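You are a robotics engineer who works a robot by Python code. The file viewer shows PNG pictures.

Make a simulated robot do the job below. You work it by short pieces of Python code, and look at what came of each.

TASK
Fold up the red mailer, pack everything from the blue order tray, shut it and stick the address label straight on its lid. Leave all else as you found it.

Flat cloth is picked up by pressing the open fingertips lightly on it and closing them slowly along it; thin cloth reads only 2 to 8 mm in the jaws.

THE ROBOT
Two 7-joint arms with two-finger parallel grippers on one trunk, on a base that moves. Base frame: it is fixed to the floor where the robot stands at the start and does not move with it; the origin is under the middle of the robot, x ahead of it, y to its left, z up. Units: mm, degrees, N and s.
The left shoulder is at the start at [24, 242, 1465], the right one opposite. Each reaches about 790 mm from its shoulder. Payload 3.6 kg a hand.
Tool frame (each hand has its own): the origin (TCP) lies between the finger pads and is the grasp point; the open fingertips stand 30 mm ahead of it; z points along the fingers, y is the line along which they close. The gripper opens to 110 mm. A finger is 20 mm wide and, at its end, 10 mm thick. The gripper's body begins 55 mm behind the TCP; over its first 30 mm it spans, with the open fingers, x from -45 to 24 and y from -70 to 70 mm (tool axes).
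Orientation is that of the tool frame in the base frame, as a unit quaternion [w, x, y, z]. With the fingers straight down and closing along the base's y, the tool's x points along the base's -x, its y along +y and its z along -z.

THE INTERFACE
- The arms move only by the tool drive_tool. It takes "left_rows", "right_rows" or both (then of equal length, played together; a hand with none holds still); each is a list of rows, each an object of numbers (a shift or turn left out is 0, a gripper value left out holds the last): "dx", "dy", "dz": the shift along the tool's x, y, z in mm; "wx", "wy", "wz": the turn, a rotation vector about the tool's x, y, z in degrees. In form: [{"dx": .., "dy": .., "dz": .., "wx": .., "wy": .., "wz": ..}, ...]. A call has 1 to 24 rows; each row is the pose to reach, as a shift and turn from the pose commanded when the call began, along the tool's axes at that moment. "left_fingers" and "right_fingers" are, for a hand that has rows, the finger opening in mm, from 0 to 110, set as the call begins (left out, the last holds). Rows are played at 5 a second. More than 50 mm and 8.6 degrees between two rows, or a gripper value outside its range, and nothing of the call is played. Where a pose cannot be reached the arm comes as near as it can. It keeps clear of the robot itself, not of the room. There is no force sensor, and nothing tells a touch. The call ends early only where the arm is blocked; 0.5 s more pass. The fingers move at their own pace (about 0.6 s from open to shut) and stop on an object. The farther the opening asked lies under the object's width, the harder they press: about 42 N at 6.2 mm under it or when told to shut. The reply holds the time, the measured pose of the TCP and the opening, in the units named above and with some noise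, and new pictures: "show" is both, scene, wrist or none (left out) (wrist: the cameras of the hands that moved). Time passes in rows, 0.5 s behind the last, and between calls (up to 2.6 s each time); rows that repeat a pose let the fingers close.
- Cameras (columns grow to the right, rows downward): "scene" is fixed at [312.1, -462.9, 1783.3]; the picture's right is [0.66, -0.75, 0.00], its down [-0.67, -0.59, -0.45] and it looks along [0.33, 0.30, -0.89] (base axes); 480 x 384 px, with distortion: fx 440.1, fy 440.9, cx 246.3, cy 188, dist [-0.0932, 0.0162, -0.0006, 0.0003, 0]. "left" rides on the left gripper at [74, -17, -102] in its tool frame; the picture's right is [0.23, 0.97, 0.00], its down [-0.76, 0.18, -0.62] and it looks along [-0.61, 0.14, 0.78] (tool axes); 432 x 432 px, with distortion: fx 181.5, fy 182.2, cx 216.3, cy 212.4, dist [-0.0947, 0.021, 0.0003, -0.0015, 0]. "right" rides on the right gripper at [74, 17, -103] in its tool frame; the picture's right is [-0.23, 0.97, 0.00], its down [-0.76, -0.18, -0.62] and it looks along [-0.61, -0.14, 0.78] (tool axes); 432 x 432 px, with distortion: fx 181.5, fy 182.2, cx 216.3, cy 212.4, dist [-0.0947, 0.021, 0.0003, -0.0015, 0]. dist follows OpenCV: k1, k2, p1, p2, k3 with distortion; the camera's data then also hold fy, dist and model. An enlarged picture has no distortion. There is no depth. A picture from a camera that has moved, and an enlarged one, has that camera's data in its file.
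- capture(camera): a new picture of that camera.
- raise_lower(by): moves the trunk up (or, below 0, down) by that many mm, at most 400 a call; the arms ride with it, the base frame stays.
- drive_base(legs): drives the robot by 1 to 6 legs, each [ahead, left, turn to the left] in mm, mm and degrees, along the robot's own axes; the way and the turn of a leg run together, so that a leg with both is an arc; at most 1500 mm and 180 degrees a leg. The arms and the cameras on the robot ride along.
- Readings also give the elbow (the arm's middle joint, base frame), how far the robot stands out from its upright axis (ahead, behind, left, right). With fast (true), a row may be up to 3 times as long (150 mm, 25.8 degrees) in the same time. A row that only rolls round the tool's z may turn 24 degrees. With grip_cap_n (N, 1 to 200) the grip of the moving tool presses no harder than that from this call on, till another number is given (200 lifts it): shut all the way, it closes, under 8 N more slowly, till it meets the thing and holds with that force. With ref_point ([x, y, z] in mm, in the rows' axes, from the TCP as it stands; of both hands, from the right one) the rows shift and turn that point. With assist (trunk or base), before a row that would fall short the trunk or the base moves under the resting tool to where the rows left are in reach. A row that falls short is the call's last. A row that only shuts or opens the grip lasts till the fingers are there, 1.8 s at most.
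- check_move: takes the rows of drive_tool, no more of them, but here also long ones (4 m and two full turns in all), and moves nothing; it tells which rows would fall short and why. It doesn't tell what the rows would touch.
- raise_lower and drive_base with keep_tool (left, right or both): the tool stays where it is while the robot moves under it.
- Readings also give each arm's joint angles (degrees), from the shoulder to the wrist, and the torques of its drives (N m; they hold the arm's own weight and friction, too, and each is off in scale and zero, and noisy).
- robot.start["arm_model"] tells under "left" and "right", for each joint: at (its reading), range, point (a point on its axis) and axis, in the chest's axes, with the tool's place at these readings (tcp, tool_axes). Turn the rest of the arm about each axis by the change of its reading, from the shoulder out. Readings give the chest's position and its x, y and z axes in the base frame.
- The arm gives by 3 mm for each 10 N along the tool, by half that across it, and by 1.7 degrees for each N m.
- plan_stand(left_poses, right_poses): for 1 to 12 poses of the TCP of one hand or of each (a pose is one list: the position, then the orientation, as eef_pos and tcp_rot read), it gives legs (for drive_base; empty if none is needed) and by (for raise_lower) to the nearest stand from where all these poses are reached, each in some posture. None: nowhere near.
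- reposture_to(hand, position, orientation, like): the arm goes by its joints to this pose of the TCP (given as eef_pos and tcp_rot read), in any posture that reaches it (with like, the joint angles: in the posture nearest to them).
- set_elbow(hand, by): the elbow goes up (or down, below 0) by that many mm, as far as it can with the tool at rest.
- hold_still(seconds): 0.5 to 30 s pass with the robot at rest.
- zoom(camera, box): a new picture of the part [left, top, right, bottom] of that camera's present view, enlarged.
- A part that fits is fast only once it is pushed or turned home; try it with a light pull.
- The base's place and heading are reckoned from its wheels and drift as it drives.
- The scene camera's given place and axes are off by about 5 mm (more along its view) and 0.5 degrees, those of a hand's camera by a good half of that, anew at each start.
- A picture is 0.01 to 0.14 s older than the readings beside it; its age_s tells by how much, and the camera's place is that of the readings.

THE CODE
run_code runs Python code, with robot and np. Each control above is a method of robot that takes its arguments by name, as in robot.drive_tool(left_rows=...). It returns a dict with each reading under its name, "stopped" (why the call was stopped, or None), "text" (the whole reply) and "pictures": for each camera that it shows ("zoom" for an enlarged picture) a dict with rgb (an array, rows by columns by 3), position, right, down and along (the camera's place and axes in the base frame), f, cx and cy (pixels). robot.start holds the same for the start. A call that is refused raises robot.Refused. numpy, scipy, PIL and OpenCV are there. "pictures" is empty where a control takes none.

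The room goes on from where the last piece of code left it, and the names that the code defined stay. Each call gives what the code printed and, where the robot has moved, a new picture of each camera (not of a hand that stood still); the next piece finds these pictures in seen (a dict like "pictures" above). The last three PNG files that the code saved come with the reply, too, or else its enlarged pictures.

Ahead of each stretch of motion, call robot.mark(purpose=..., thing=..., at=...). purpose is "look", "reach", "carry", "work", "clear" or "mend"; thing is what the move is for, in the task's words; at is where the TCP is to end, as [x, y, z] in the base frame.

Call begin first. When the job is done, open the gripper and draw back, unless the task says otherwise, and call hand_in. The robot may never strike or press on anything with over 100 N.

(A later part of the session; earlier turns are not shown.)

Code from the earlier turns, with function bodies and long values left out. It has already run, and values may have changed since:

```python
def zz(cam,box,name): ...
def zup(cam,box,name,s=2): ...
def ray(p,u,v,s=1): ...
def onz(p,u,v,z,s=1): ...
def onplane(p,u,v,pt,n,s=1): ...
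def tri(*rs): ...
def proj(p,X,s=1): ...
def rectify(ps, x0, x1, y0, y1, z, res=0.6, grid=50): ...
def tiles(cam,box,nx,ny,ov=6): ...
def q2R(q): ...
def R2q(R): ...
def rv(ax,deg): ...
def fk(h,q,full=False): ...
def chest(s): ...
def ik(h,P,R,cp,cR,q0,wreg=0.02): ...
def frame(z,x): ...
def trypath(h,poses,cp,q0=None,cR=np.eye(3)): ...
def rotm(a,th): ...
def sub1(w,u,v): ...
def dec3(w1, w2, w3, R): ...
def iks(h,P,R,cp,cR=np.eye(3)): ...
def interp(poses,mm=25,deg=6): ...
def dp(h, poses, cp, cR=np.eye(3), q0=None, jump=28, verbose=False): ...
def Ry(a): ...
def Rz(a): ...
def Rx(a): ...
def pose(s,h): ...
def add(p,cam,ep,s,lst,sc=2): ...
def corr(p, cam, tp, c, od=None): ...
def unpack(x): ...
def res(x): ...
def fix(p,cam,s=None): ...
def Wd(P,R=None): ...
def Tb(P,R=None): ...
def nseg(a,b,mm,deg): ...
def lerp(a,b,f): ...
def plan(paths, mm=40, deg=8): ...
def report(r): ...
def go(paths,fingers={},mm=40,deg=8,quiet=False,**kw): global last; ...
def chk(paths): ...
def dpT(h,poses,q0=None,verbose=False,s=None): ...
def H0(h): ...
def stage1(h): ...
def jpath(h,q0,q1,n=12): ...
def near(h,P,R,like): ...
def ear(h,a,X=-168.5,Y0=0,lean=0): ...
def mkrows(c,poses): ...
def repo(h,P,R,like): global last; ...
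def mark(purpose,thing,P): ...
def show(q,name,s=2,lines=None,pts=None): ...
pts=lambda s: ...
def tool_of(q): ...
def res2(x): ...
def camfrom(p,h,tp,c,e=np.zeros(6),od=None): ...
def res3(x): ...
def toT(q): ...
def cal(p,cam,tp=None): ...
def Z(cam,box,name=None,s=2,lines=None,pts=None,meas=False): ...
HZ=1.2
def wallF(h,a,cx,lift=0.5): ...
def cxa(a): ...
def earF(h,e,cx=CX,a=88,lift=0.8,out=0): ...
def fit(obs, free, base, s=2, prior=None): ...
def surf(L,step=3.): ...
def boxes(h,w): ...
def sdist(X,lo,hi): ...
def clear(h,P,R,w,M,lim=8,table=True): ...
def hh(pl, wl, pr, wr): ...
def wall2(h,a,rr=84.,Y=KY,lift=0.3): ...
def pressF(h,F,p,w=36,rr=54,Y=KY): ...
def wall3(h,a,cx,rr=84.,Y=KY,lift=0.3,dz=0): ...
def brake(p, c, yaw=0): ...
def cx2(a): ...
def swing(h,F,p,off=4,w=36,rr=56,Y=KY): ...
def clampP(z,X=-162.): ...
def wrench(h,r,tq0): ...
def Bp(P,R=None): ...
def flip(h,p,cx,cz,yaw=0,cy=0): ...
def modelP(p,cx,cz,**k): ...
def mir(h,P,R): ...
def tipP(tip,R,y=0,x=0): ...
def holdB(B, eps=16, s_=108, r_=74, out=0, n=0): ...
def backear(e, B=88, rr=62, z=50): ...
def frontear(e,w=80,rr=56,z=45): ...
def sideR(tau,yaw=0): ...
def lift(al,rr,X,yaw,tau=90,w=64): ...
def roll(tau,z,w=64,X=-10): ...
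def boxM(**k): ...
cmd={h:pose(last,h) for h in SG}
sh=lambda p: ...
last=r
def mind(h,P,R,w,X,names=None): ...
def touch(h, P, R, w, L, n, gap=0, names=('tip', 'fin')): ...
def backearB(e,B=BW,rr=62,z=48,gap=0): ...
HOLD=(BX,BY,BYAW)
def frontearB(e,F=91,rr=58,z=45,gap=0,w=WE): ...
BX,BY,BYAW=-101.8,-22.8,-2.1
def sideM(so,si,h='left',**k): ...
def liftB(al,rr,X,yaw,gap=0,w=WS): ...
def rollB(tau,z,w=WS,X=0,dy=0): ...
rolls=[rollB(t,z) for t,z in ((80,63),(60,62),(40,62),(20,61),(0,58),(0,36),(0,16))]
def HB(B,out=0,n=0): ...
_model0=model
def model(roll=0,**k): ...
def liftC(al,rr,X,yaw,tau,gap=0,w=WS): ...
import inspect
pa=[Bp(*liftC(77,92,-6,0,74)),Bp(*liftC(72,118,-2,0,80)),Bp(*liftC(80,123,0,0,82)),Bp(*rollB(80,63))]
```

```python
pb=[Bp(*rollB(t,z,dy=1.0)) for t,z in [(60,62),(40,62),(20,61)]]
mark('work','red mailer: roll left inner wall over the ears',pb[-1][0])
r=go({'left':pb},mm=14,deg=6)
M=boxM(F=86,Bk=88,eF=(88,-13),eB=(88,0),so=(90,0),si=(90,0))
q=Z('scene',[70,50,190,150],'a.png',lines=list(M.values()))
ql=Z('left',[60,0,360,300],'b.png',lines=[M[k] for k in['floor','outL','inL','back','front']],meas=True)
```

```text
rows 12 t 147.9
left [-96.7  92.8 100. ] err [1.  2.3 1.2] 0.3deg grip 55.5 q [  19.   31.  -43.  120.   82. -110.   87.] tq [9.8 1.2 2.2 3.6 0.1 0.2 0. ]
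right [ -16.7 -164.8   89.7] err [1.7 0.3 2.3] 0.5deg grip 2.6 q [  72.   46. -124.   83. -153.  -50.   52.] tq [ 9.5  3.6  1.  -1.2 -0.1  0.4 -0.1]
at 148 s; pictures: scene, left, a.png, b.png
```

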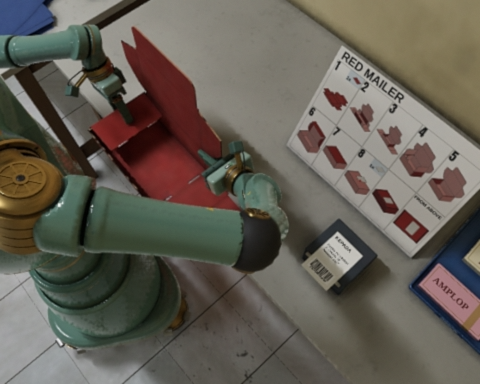

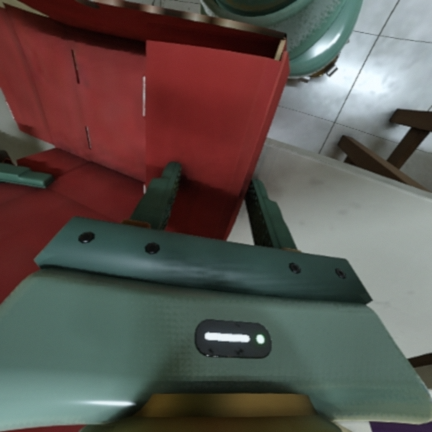

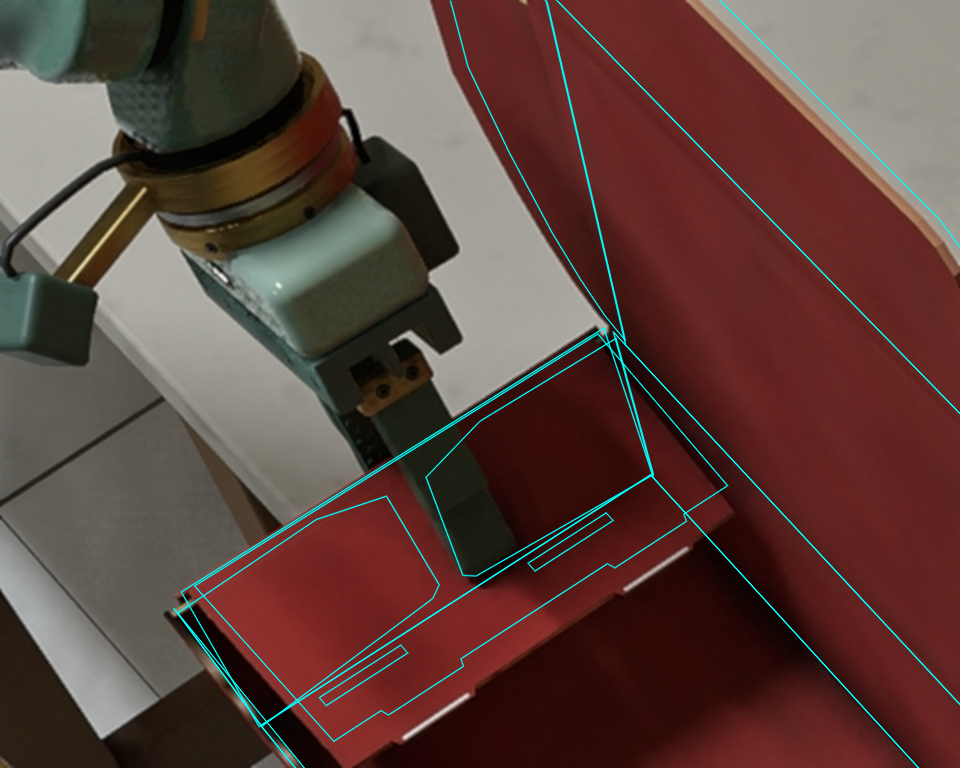

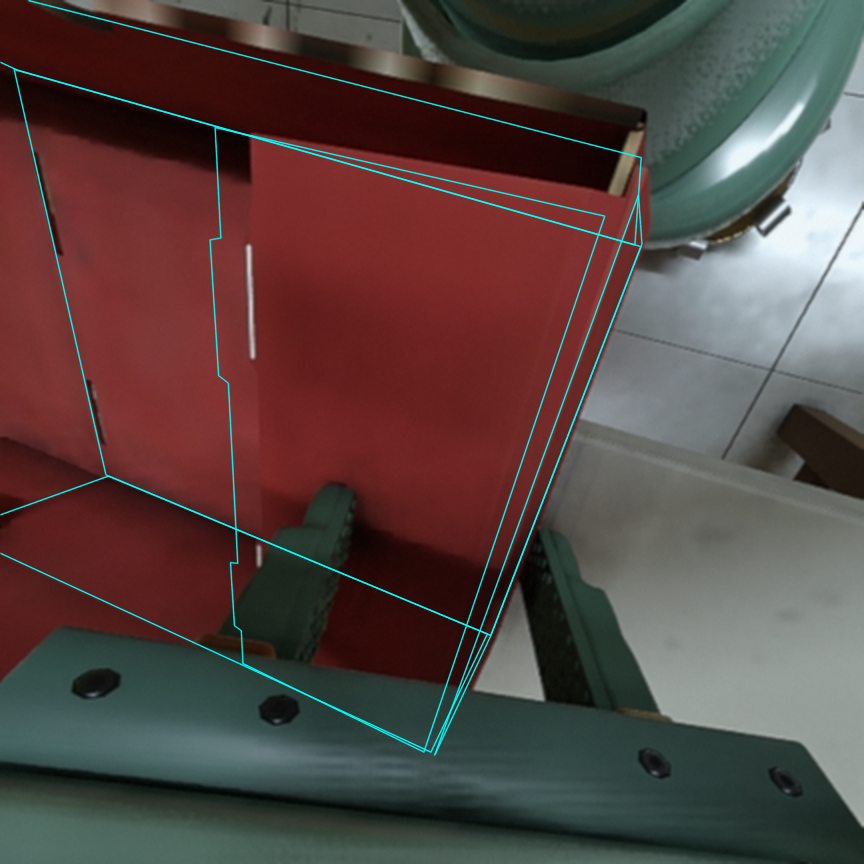

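```python
pb=[Bp(*rollB(t,z,dy=d)) for t,z,d in [(6,56,1),(0,40,2),(0,19,4)]]
mark('work','red mailer: roll left inner wall over the ears',pb[-1][0])
r=go({'left':pb},mm=10,deg=6)
M=boxM(F=86,Bk=88,eF=(88,-13),eB=(88,0),so=(90,0),si=(146,0))
q=Z('scene',[70,50,190,150],'a.png',lines=list(M.values()))
ql=Z('left',[60,0,360,300],'b.png',lines=[M[k] for k in['floor','outL','inL','back','front']],meas=True)
```

```text
rows 8 t 149.9
left [-98.1  82.   49.2] err [-0.2  0.5  0.2] 0.3deg grip 55.8 q [  25.   23.  -57.  109.   73. -124.  101.] tq [10.5  0.1  2.4  3.8 -0.3 -0.1 -0. ]
right [ -16.7 -164.8   89.7] err [1.7 0.3 2.3] 0.4deg grip 2.6 q [  72.   46. -123.   83. -153.  -50.   52.] tq [ 9.6  3.3  0.9 -1.3 -0.2  0.2 -0.2]
at 150 s; pictures: scene, left, a.png, b.png
```

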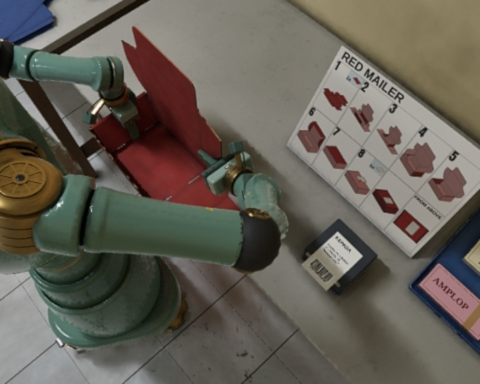

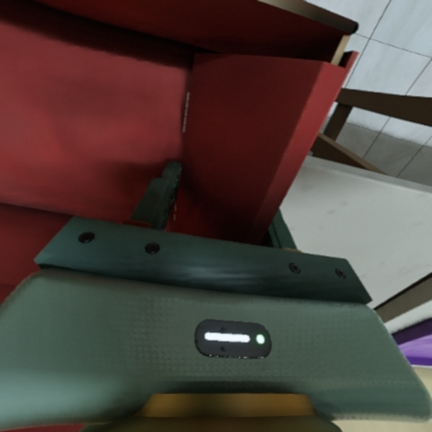

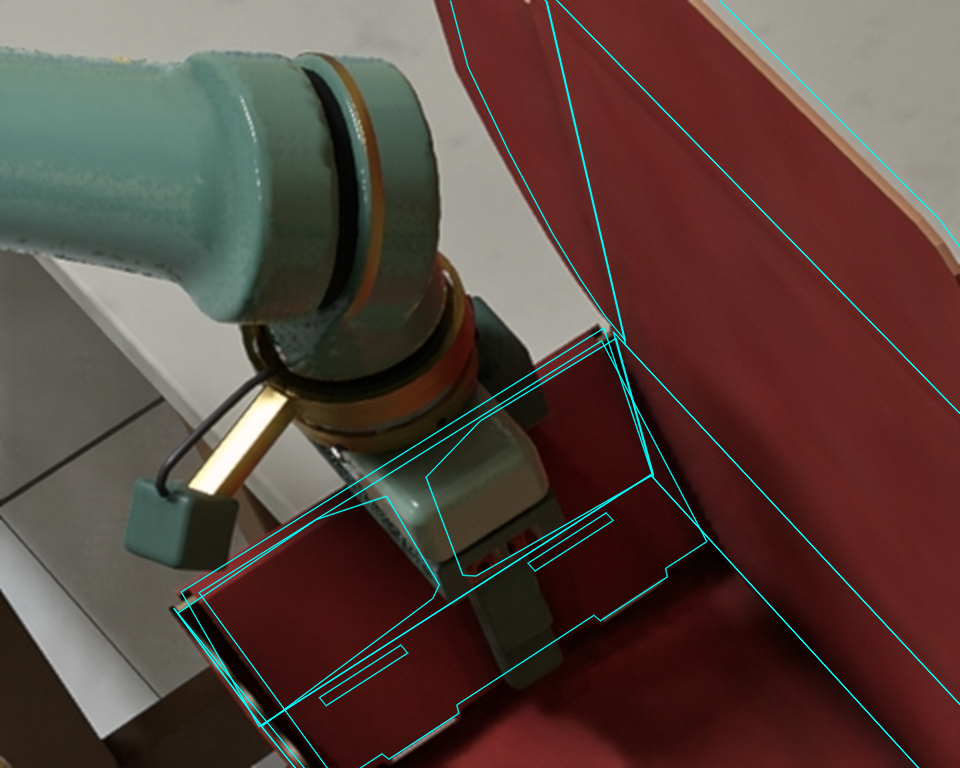

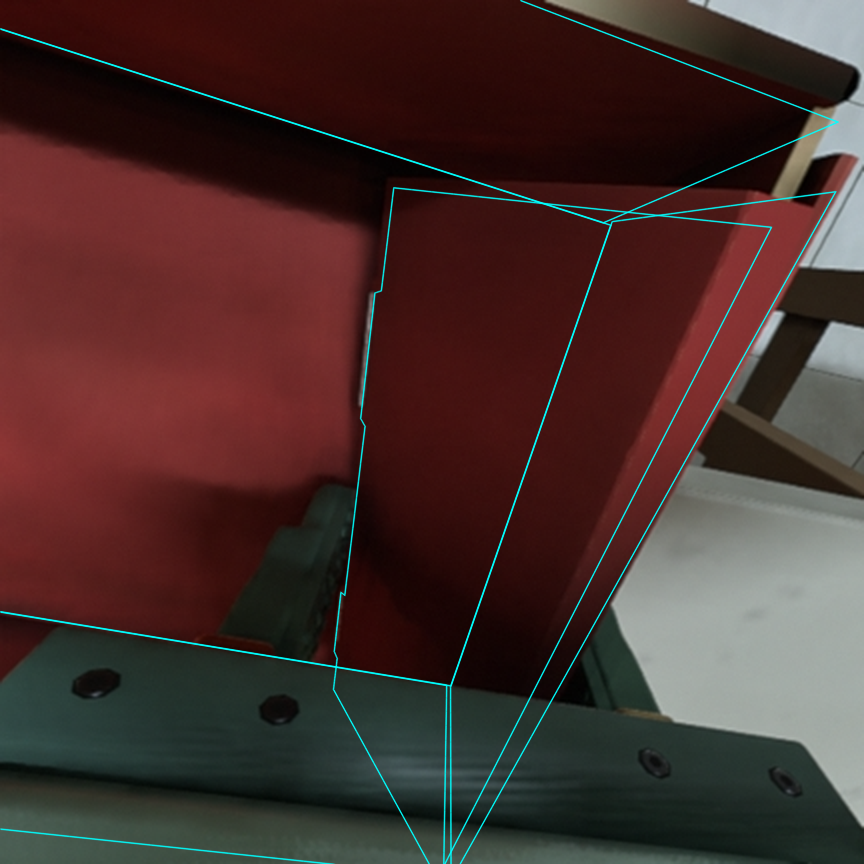

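```python
pc=Bp([0,124.3,48],sideR(0))
mark('work','red mailer: press left inner wall against the ears',pc[0])
r=go({'left':[pc,pc,pc]},fingers={'left':0},mm=30,grip_cap_n=12)
M=boxM(F=88,Bk=89,eF=(90,-13),eB=(90,0),so=(90,0),si=(180,0))
q=Z('scene',[70,50,190,150],'a.png')
ql=Z('left',[100,0,360,260],'b.png',lines=[M[k] for k in['floor','inL','slotLa','slotLb']],meas=True)
```

```text
rows 3 t 151.5
left [-96.8 100.8  48.7] err [ 0.5 -0.6  0.7] 0.6deg grip 36.2 q [  24.   26.  -56.  111.   73. -122.   99.] tq [10.6  2.8  2.4  2.5 -0.6 -0.9  0. ]
right [ -18.2 -163.    89.8] err [0.2 2.1 2.4] 0.6deg grip 2.6 q [  71.   46. -123.   83. -153.  -50.   52.] tq [10.5  5.9  0.5 -2.4 -0.5  0.4 -0.2]
at 152 s; pictures: scene, right, left, a.png, b.png
```

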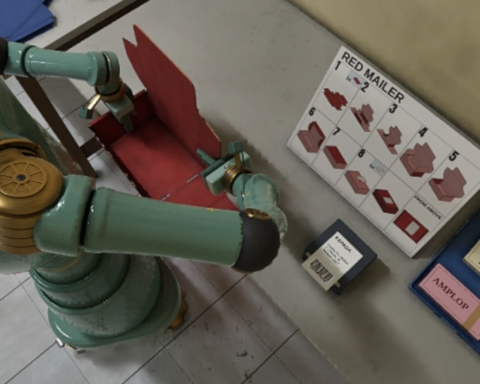

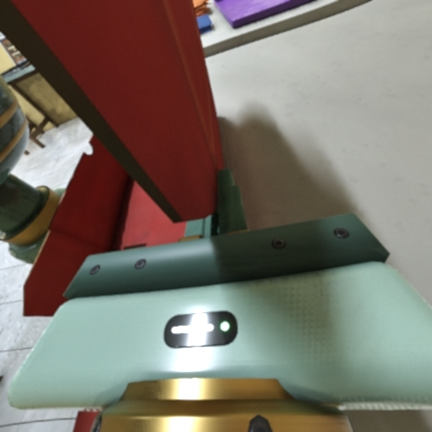

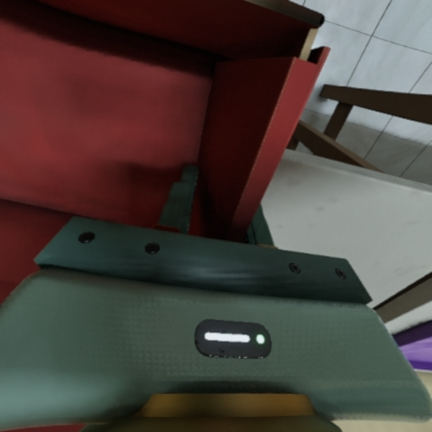

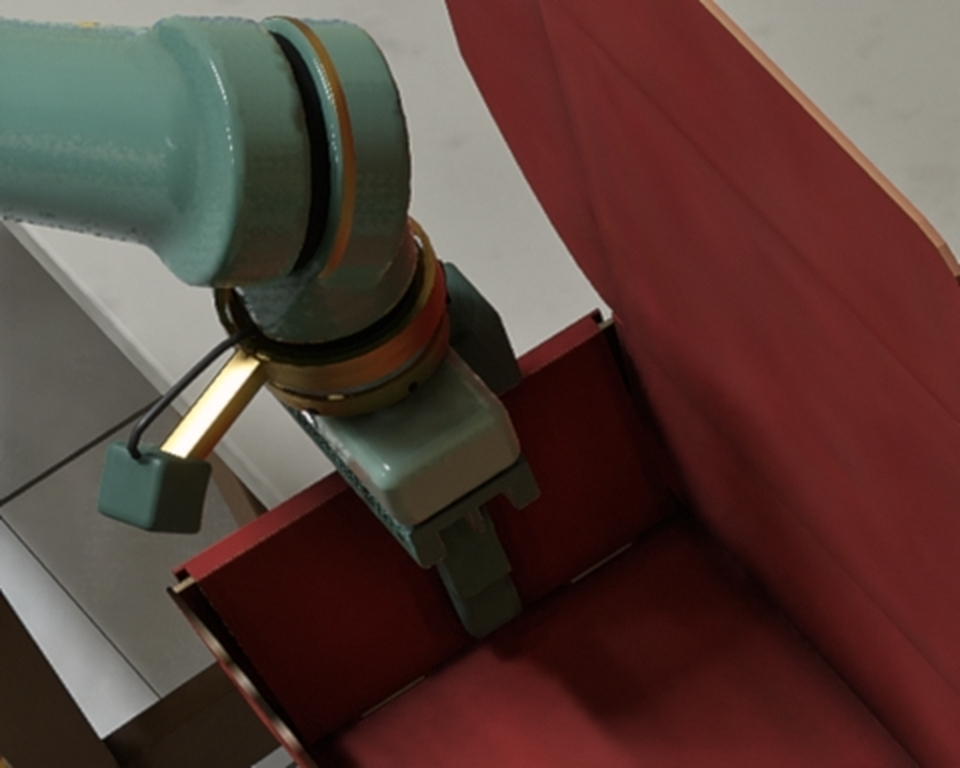

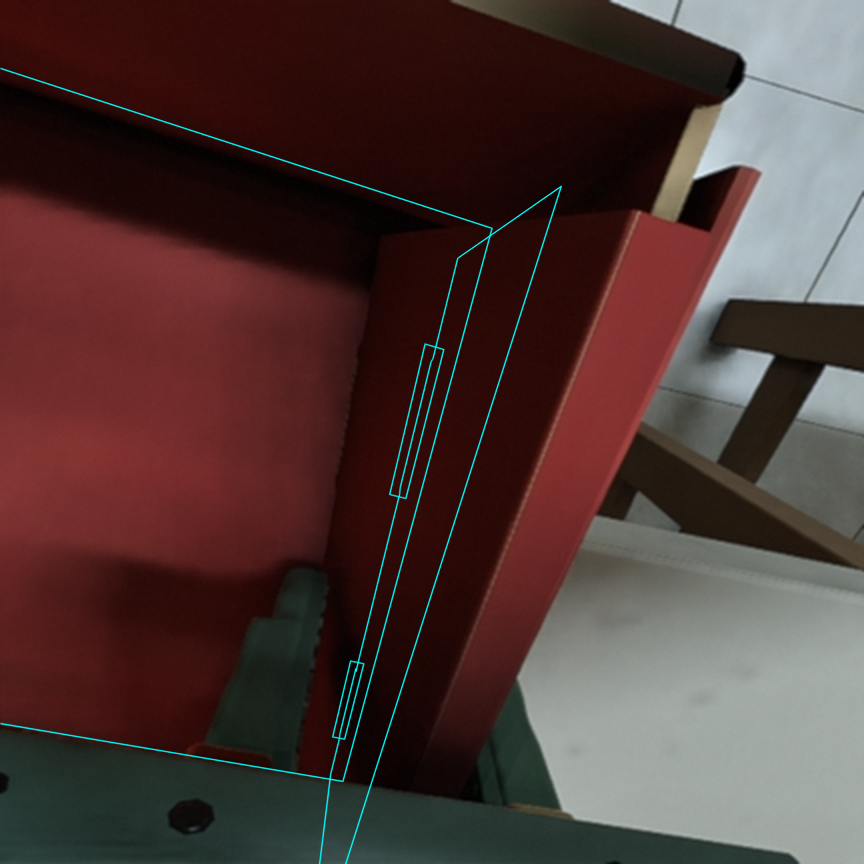

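```python
def toB(P): return Rz(-BYAW)@(np.array(P)-[BX,BY,0])
q1=Z('scene',[85,112,125,146],'a.png'); q2=Z('scene',[130,82,170,116],'b.png'); q3=Z('scene',[100,105,160,153],'c.png')
```

```text
at 152 s; pictures: a.png, b.png, c.png
```

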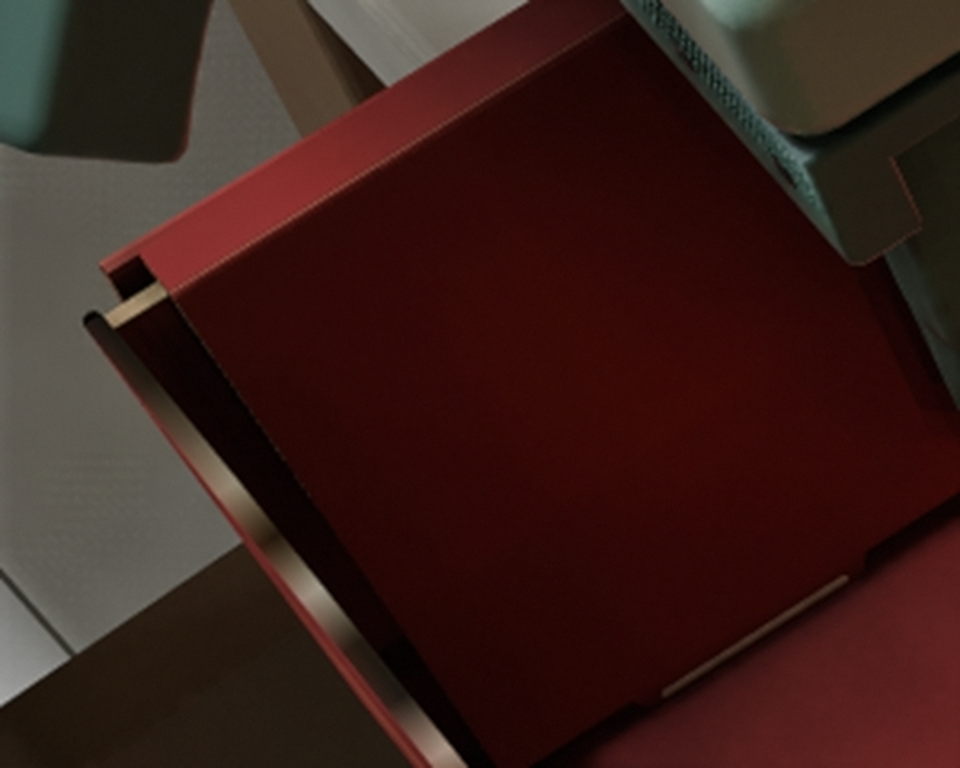

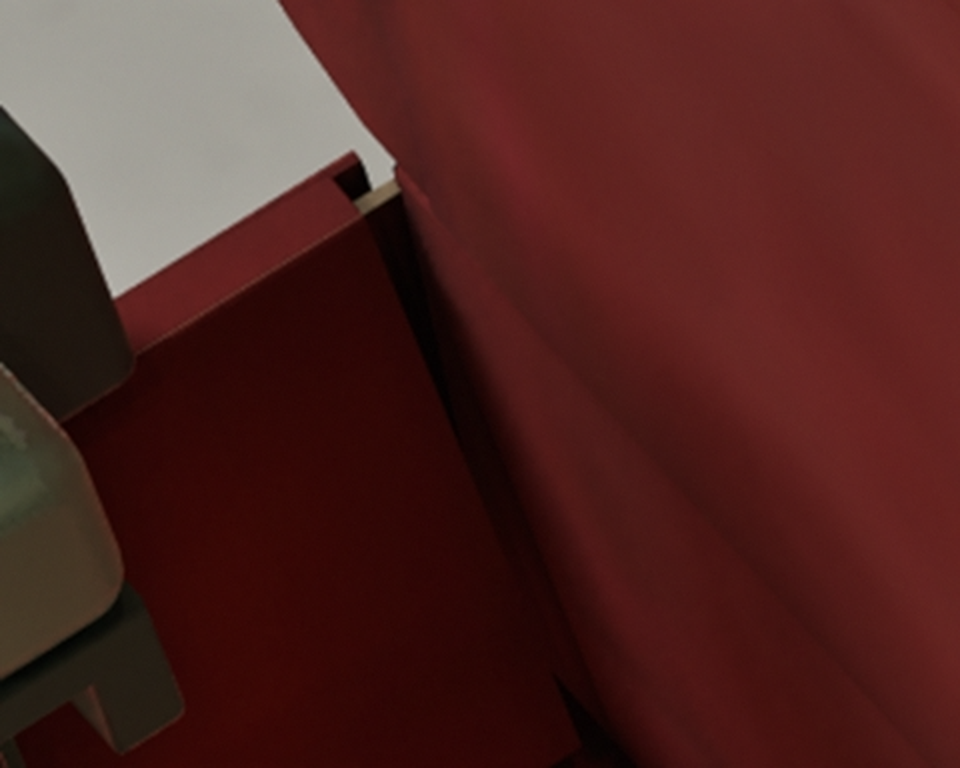

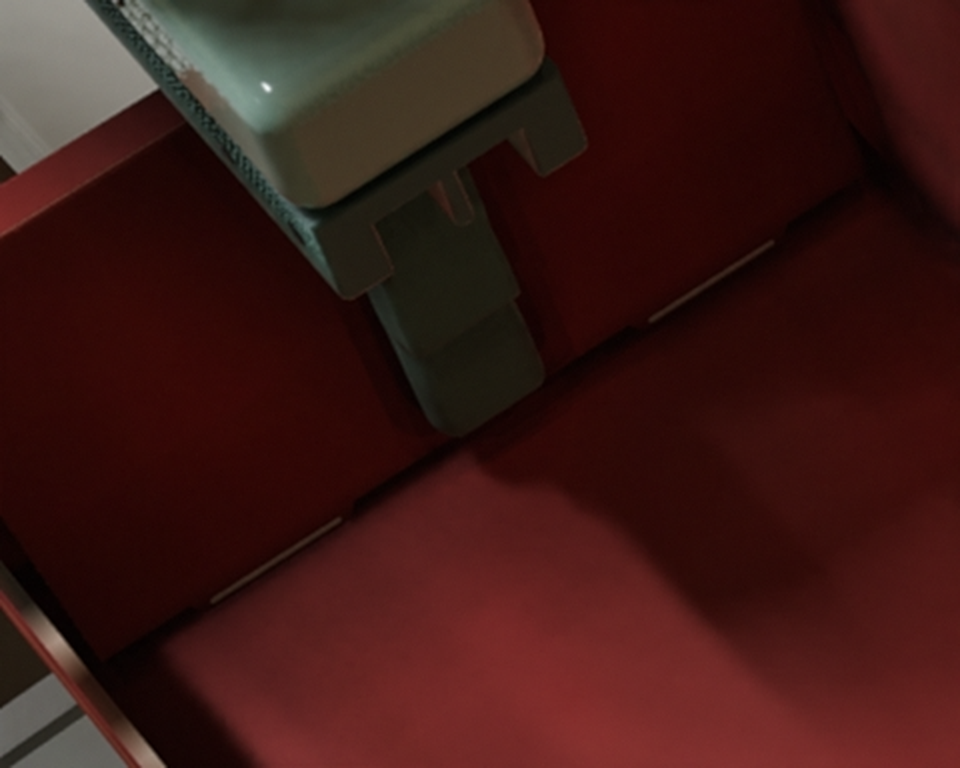

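```python
def T2(*obs):
    x,e=tri(*[ray(q,u,v,2) for q,u,v in obs]); return toB(x).round(1),e
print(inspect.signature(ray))
print('bridge front inner',T2((q1,170,297),(ql,637,211)))
print('outer top front outer',T2((q1,102,267),(ql,761,175)))
print('inner bottom front',T2((q3,105,660),(ql,381,236)))
print('front wall top left',T2((q1,90,316),(ql,742,62)))
print('ear root top',T2((q1,110,322),(ql,708,105)))
for q_,u,v,z in [(q3,212,601,2.4),(q3,340,521,2.4),(q3,651,320,2.4),(q3,772,243,2.4),(q2,360,213,86),(q2,354,153,86),(q2,398,167,84)]:
    print(toB(onz(q_,u,v,z,2)).round(1))
```

```text
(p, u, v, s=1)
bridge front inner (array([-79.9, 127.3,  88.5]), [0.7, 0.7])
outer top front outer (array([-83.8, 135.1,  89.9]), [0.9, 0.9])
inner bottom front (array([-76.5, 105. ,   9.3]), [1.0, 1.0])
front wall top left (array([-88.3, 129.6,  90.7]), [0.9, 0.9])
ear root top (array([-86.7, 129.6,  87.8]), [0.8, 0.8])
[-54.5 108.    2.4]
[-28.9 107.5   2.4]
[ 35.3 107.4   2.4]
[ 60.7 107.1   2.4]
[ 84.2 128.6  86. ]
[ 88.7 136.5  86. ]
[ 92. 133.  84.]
at 152 s; pictures: none, as the robot has not moved
```

```python
pc=Bp([0,123.3,48],sideR(0))
r=go({'left':[pc,pc,pc]},fingers={'left':0},mm=30,grip_cap_n=30)
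M=boxM(F=88,Bk=89,eF=(90,-13),eB=(90,0),so=(90,0),si=(180,0))
q3=Z('scene',[95,85,175,149],'a.png')
ql=Z('left',[100,0,360,260],'b.png',lines=[M[k] for k in['floor','inL','slotLa','slotLb']],meas=True)
```

```text
rows 3 t 153.5
left [-97.5 102.9  49.5] err [-0.2  2.5  1.5] 0.9deg grip 18.0 q [  24.   26.  -55.  111.   73. -122.   98.] tq [11.   0.3  2.   3.5 -0.2 -0.1  0.1]
right [ -18.  -163.2   89.9] err [0.4 1.9 2.5] 0.6deg grip 2.6 q [  71.   46. -123.   83. -153.  -50.   52.] tq [10.2  5.2  0.9 -1.6 -0.4  0.2 -0.2]
at 154 s; pictures: scene, left, a.png, b.png
```

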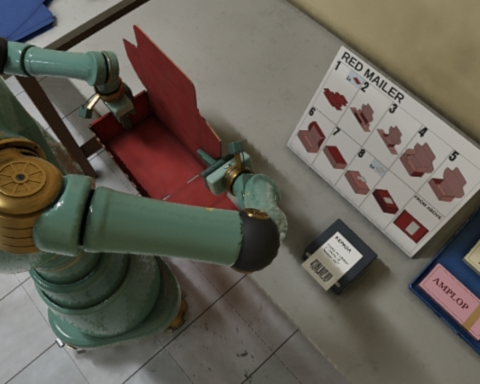

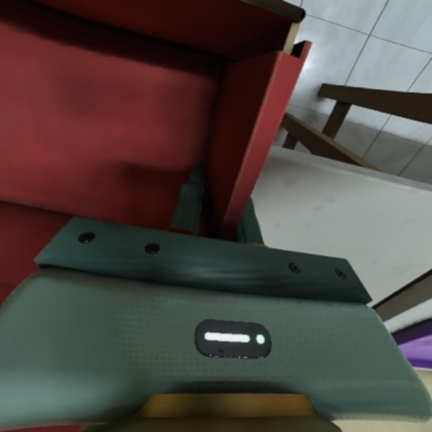

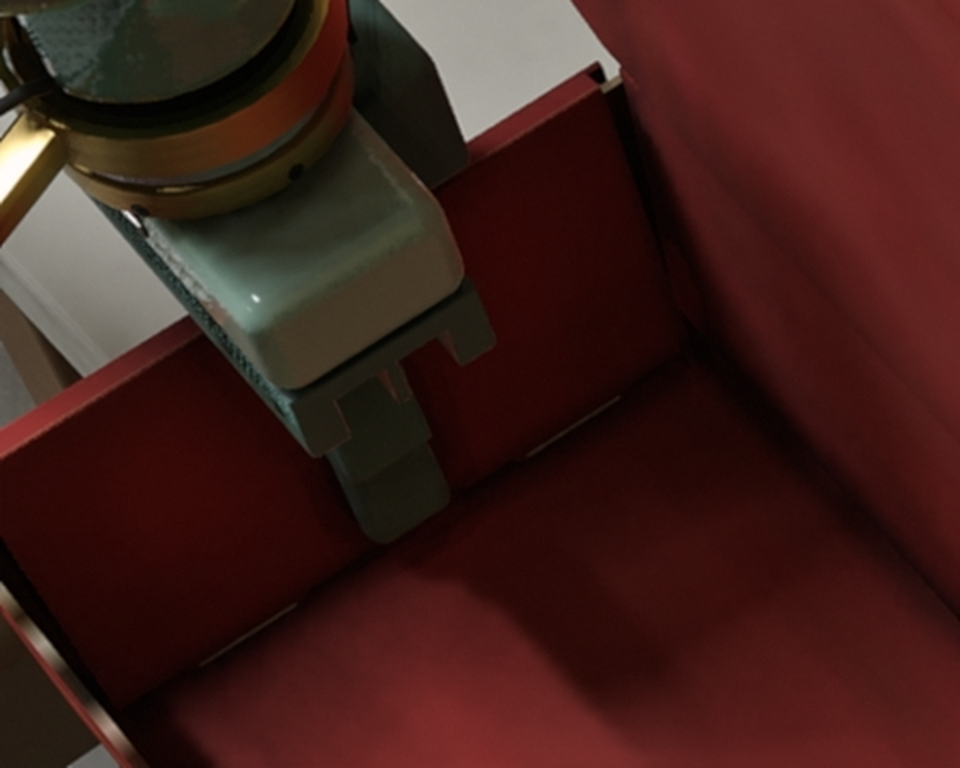

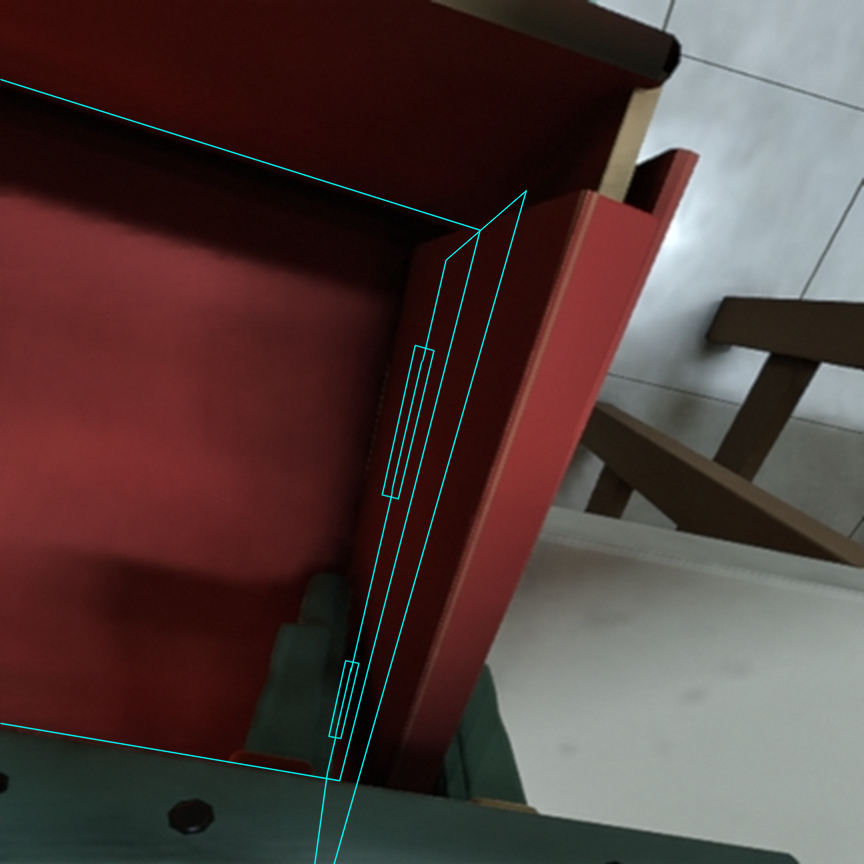

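```python
pc=Bp([0,125,48],sideR(0))
r=go({'left':[pc,pc,pc]},fingers={'left':0},mm=30,grip_cap_n=200)
print(r['text'][:600])
q3=Z('scene',[95,85,175,149],'a.png')
ql=Z('left',[100,0,360,260],'b.png',lines=[M[k] for k in['floor','inL','slotLa','slotLb']],meas=True)
```

```text
rows 3 t 154.2
left [-96.1 103.2  49.6] err [1.1 1.1 1.6] 0.3deg grip 8.5 q [  24.   26.  -56.  110.   74. -123.   99.] tq [12.1 -0.5  2.5  4.5  0.   0.2  0.1]
right [ -17.8 -163.9   90.2] err [0.6 1.2 2.8] 0.5deg grip 2.6 q [  72.   46. -123.   83. -153.  -50.   52.] tq [ 9.2  4.1  0.9 -1.1 -0.3  0.  -0.3]
time: 154.2
left_eef_pos: [604.0, 238.3, 828.9]
left_tcp_rot: [-0.001, 0.073, 0.997, 0.002]
left_grip_width: 8.5
left_joint angles: [24.2, 26.0, -55.7, 110.5, 73.5, -122.9, 99.4]
left_joint torques: [12.13, -0.46, 2.55, 4.5, 0.02, 0.18, 0.07]
left_elbow: [469.6, 491.8, 999.5]
right_eef_pos: [653.0, -35.7, 869.5]
right_tcp_rot: [-0.388, 0.627, 0.527, 0.422]
right_grip_width: 2.6
right_joint angles: [71.7, 45.7, -123.2, 82.8, -153.0, -50.0, 51.8]
right_joint torques: [9.25, 4.07, 0.89, -1.15, -0.29, 0.0, -0.27]
right_elbow: [481.1, -318.2, 1158.9]
left joints allow a turn about the tool's z of:
at 154 s; pictures: scene, left, a.png, b.png
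```

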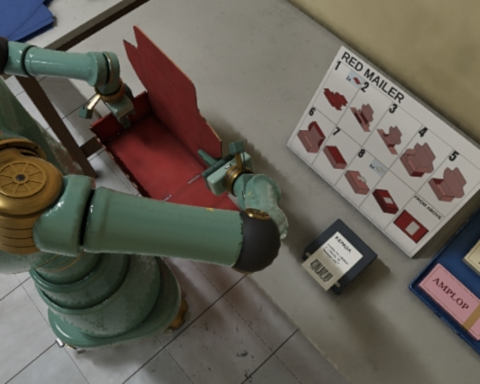

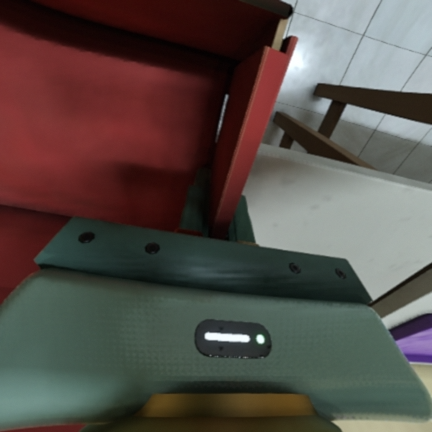

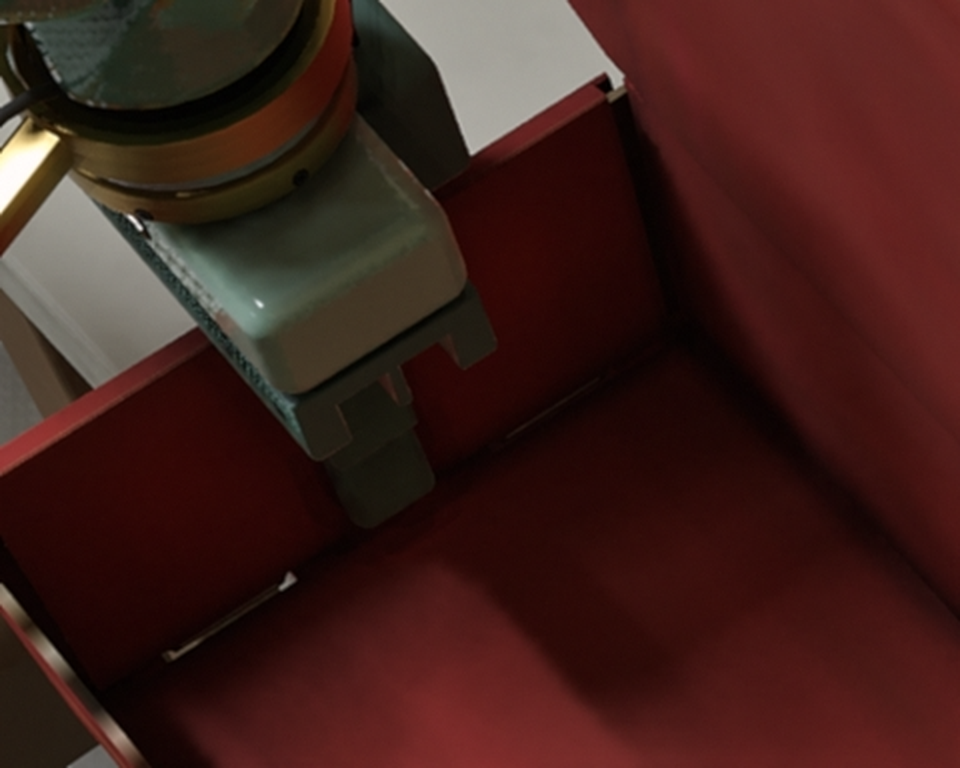

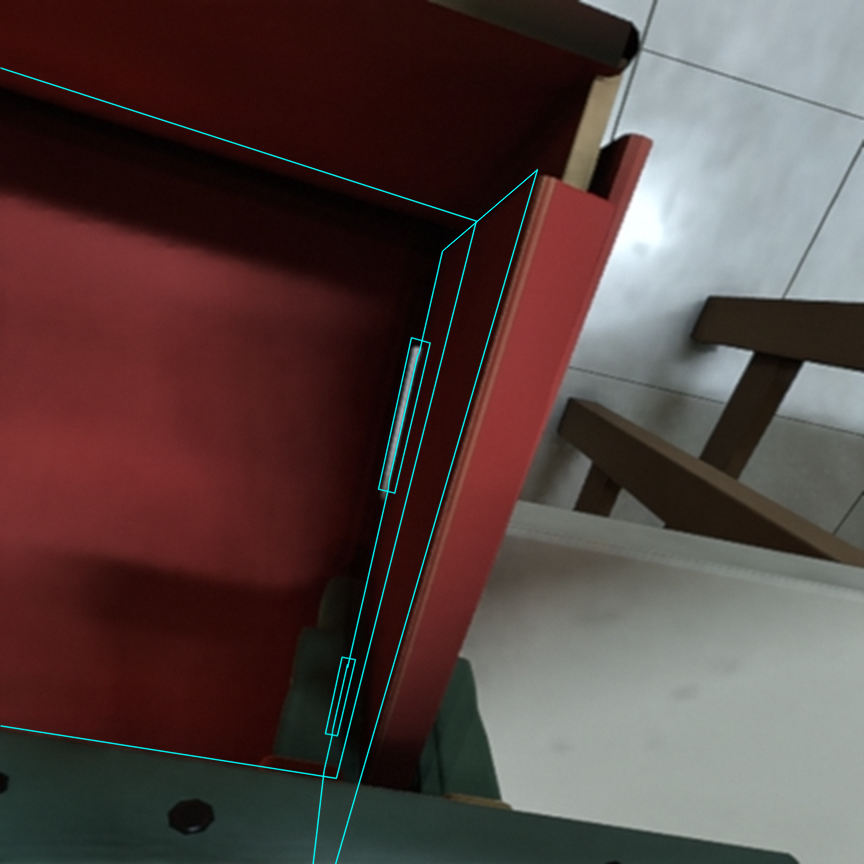

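```python
print(r['text']); print([k for k in r])
q1=Z('scene',[102,126,126,146],'a.png'); q2=Z('scene',[132,108,156,128],'b.png')
ql=Z('left',[190,60,270,160],'c.png',meas=True)
```

```text
time: 154.2
left_eef_pos: [604.0, 238.3, 828.9]
left_tcp_rot: [-0.001, 0.073, 0.997, 0.002]
left_grip_width: 8.5
left_joint angles: [24.2, 26.0, -55.7, 110.5, 73.5, -122.9, 99.4]
left_joint torques: [12.13, -0.46, 2.55, 4.5, 0.02, 0.18, 0.07]
left_elbow: [469.6, 491.8, 999.5]
right_eef_pos: [653.0, -35.7, 869.5]
right_tcp_rot: [-0.388, 0.627, 0.527, 0.422]
right_grip_width: 2.6
right_joint angles: [71.7, 45.7, -123.2, 82.8, -153.0, -50.0, 51.8]
right_joint torques: [9.25, 4.07, 0.89, -1.15, -0.29, 0.0, -0.27]
right_elbow: [481.1, -318.2, 1158.9]
left joints allow a turn about the tool's z of: [280.0, -100.0]
trunk travel left (down, up): [-382.0, 381.0]
robot x, y, heading: [271.6, 152.5, -6.1]
stands out: [457.0, 277.0, 429.0, 524.0]
chest position: [299.2, 152.0, 1268.6]
chest axes: [[0.9911, -0.1038, -0.0836], [0.1042, 0.9946, -0.0001], [0.0832, -0.0086, 0.9965]]
['stopped', 'text', 'time', 'left_eef_pos', 'left_tcp_rot', 'left_grip_width', 'left_joint angles', 'left_joint torques', 'left_elbow', 'right_eef_pos', 'right_tcp_rot', 'right_grip_width', 'right_joint angles', 'right_joint torques', 'right_elbow', "left joints allow a turn about the tool's z of", 'trunk travel left (down, up)', 'robot x, y, heading', 'stands out', 'chest position', 'chest axes', 'pictures']
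at 154 s; pictures: a.png, b.png, c.png
```

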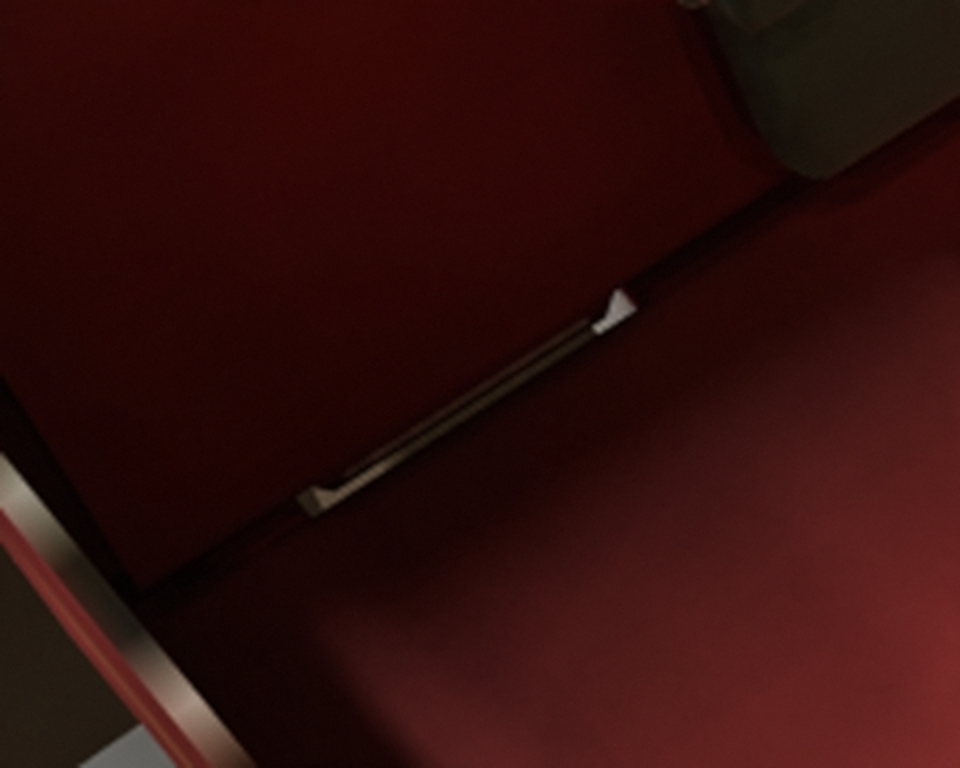

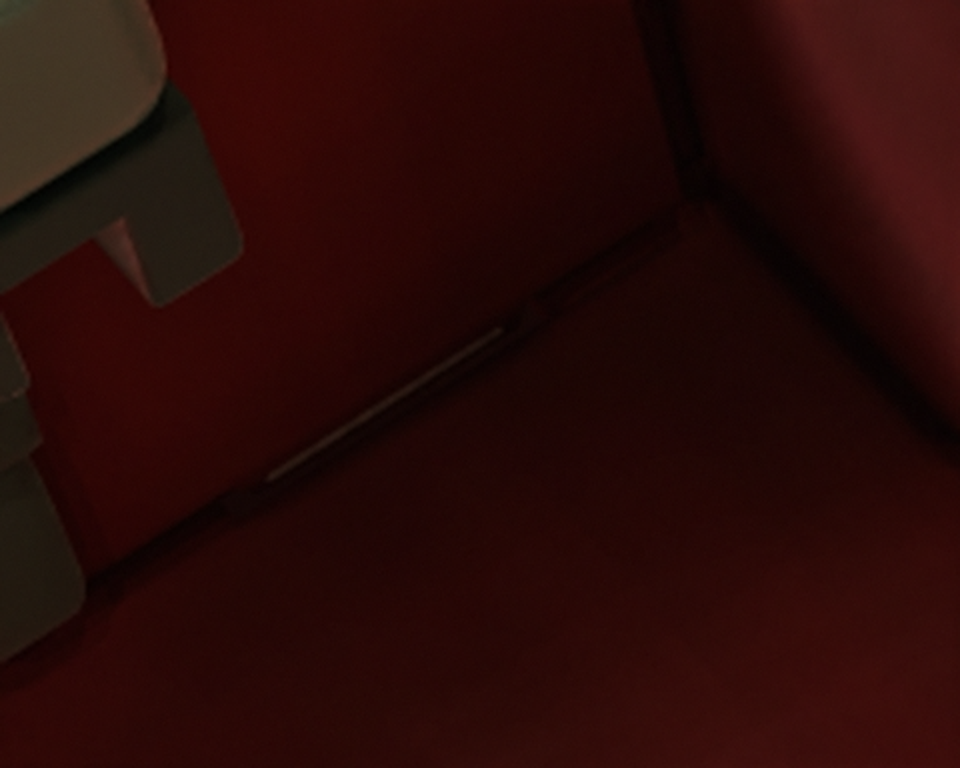

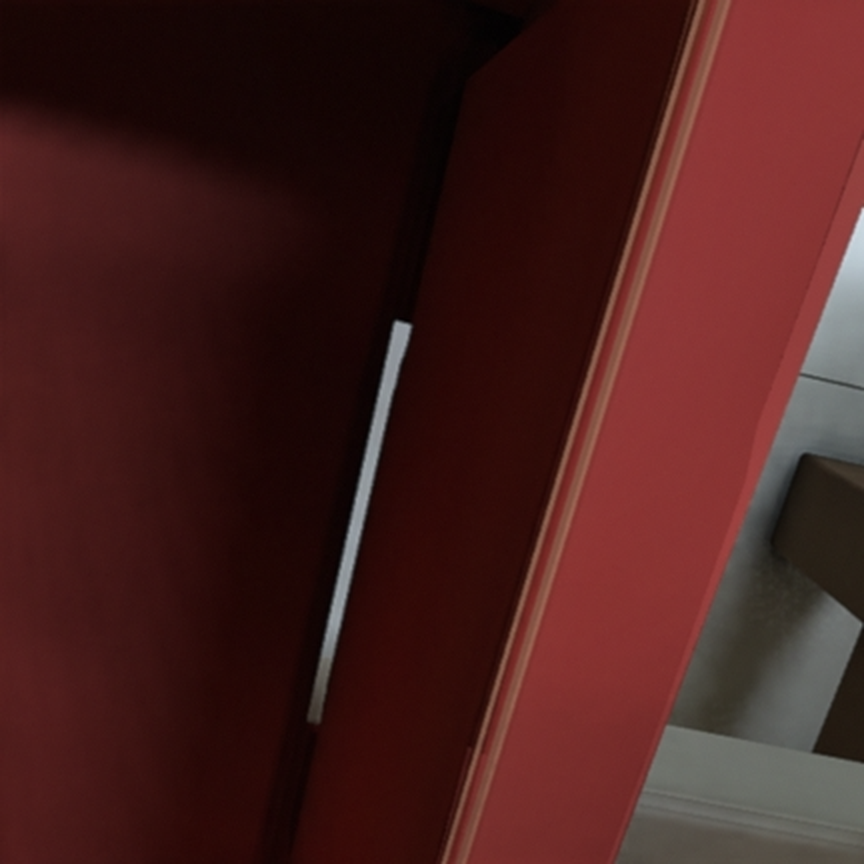

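```python
pd=[Bp([0,125,z],sideR(0)) for z in (48,44,40,37,37)]
mark('work','red mailer: press left inner wall down so its tabs click',pd[-1][0])
r=go({'left':pd},fingers={'left':0},mm=30,grip_cap_n=15)
print([ (k,r[k]) for k in r if k not in last0] if 'last0' in globals() else [k for k in r])
print(r['text'][-400:])
q1=Z('scene',[102,126,126,146],'a.png'); q2=Z('scene',[132,108,156,128],'b.png')
ql=Z('left',[150,0,350,200],'c.png',meas=True)
```

```text
rows 5 t 155.5
left [-96.1 103.9  43.8] err [1.1 1.8 6.8] 0.5deg grip 9.3 q [  24.   26.  -56.  110.   72. -121.   98.] tq [ 5.2  1.3  0.3  0.4 -0.4  0.4 -0. ]
right [ -18.  -164.1   89.4] err [0.4 1.  2. ] 0.5deg grip 2.6 q [  72.   46. -123.   83. -153.  -50.   52.] tq [ 9.6  3.7  0.6 -1.  -0.5  0.2 -0.1]
['stopped', 'text', 'time', 'left_eef_pos', 'left_tcp_rot', 'left_grip_width', 'left_joint angles', 'left_joint torques', 'left_elbow', 'right_eef_pos', 'right_tcp_rot', 'right_grip_width', 'right_joint angles', 'right_joint torques', 'right_elbow', "left joints allow a turn about the tool's z of", 'trunk travel left (down, up)', 'robot x, y, heading', 'stands out', 'chest position', 'chest axes', 'pictures']
3.7, 0.63, -1.0, -0.54, 0.22, -0.13]
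right_elbow: [485.4, -315.8, 1159.9]
left joints allow a turn about the tool's z of: [280.0, -100.0]
trunk travel left (down, up): [-382.0, 381.0]
robot x, y, heading: [271.6, 152.6, -6.1]
stands out: [456.0, 277.0, 429.0, 524.0]
chest position: [298.4, 151.9, 1270.3]
chest axes: [[0.9912, -0.1036, -0.0822], [0.1039, 0.9946, -0.0002], [0.0818, -0.0083, 0.9966]]
at 156 s; pictures: scene, left, a.png, b.png, c.png
```

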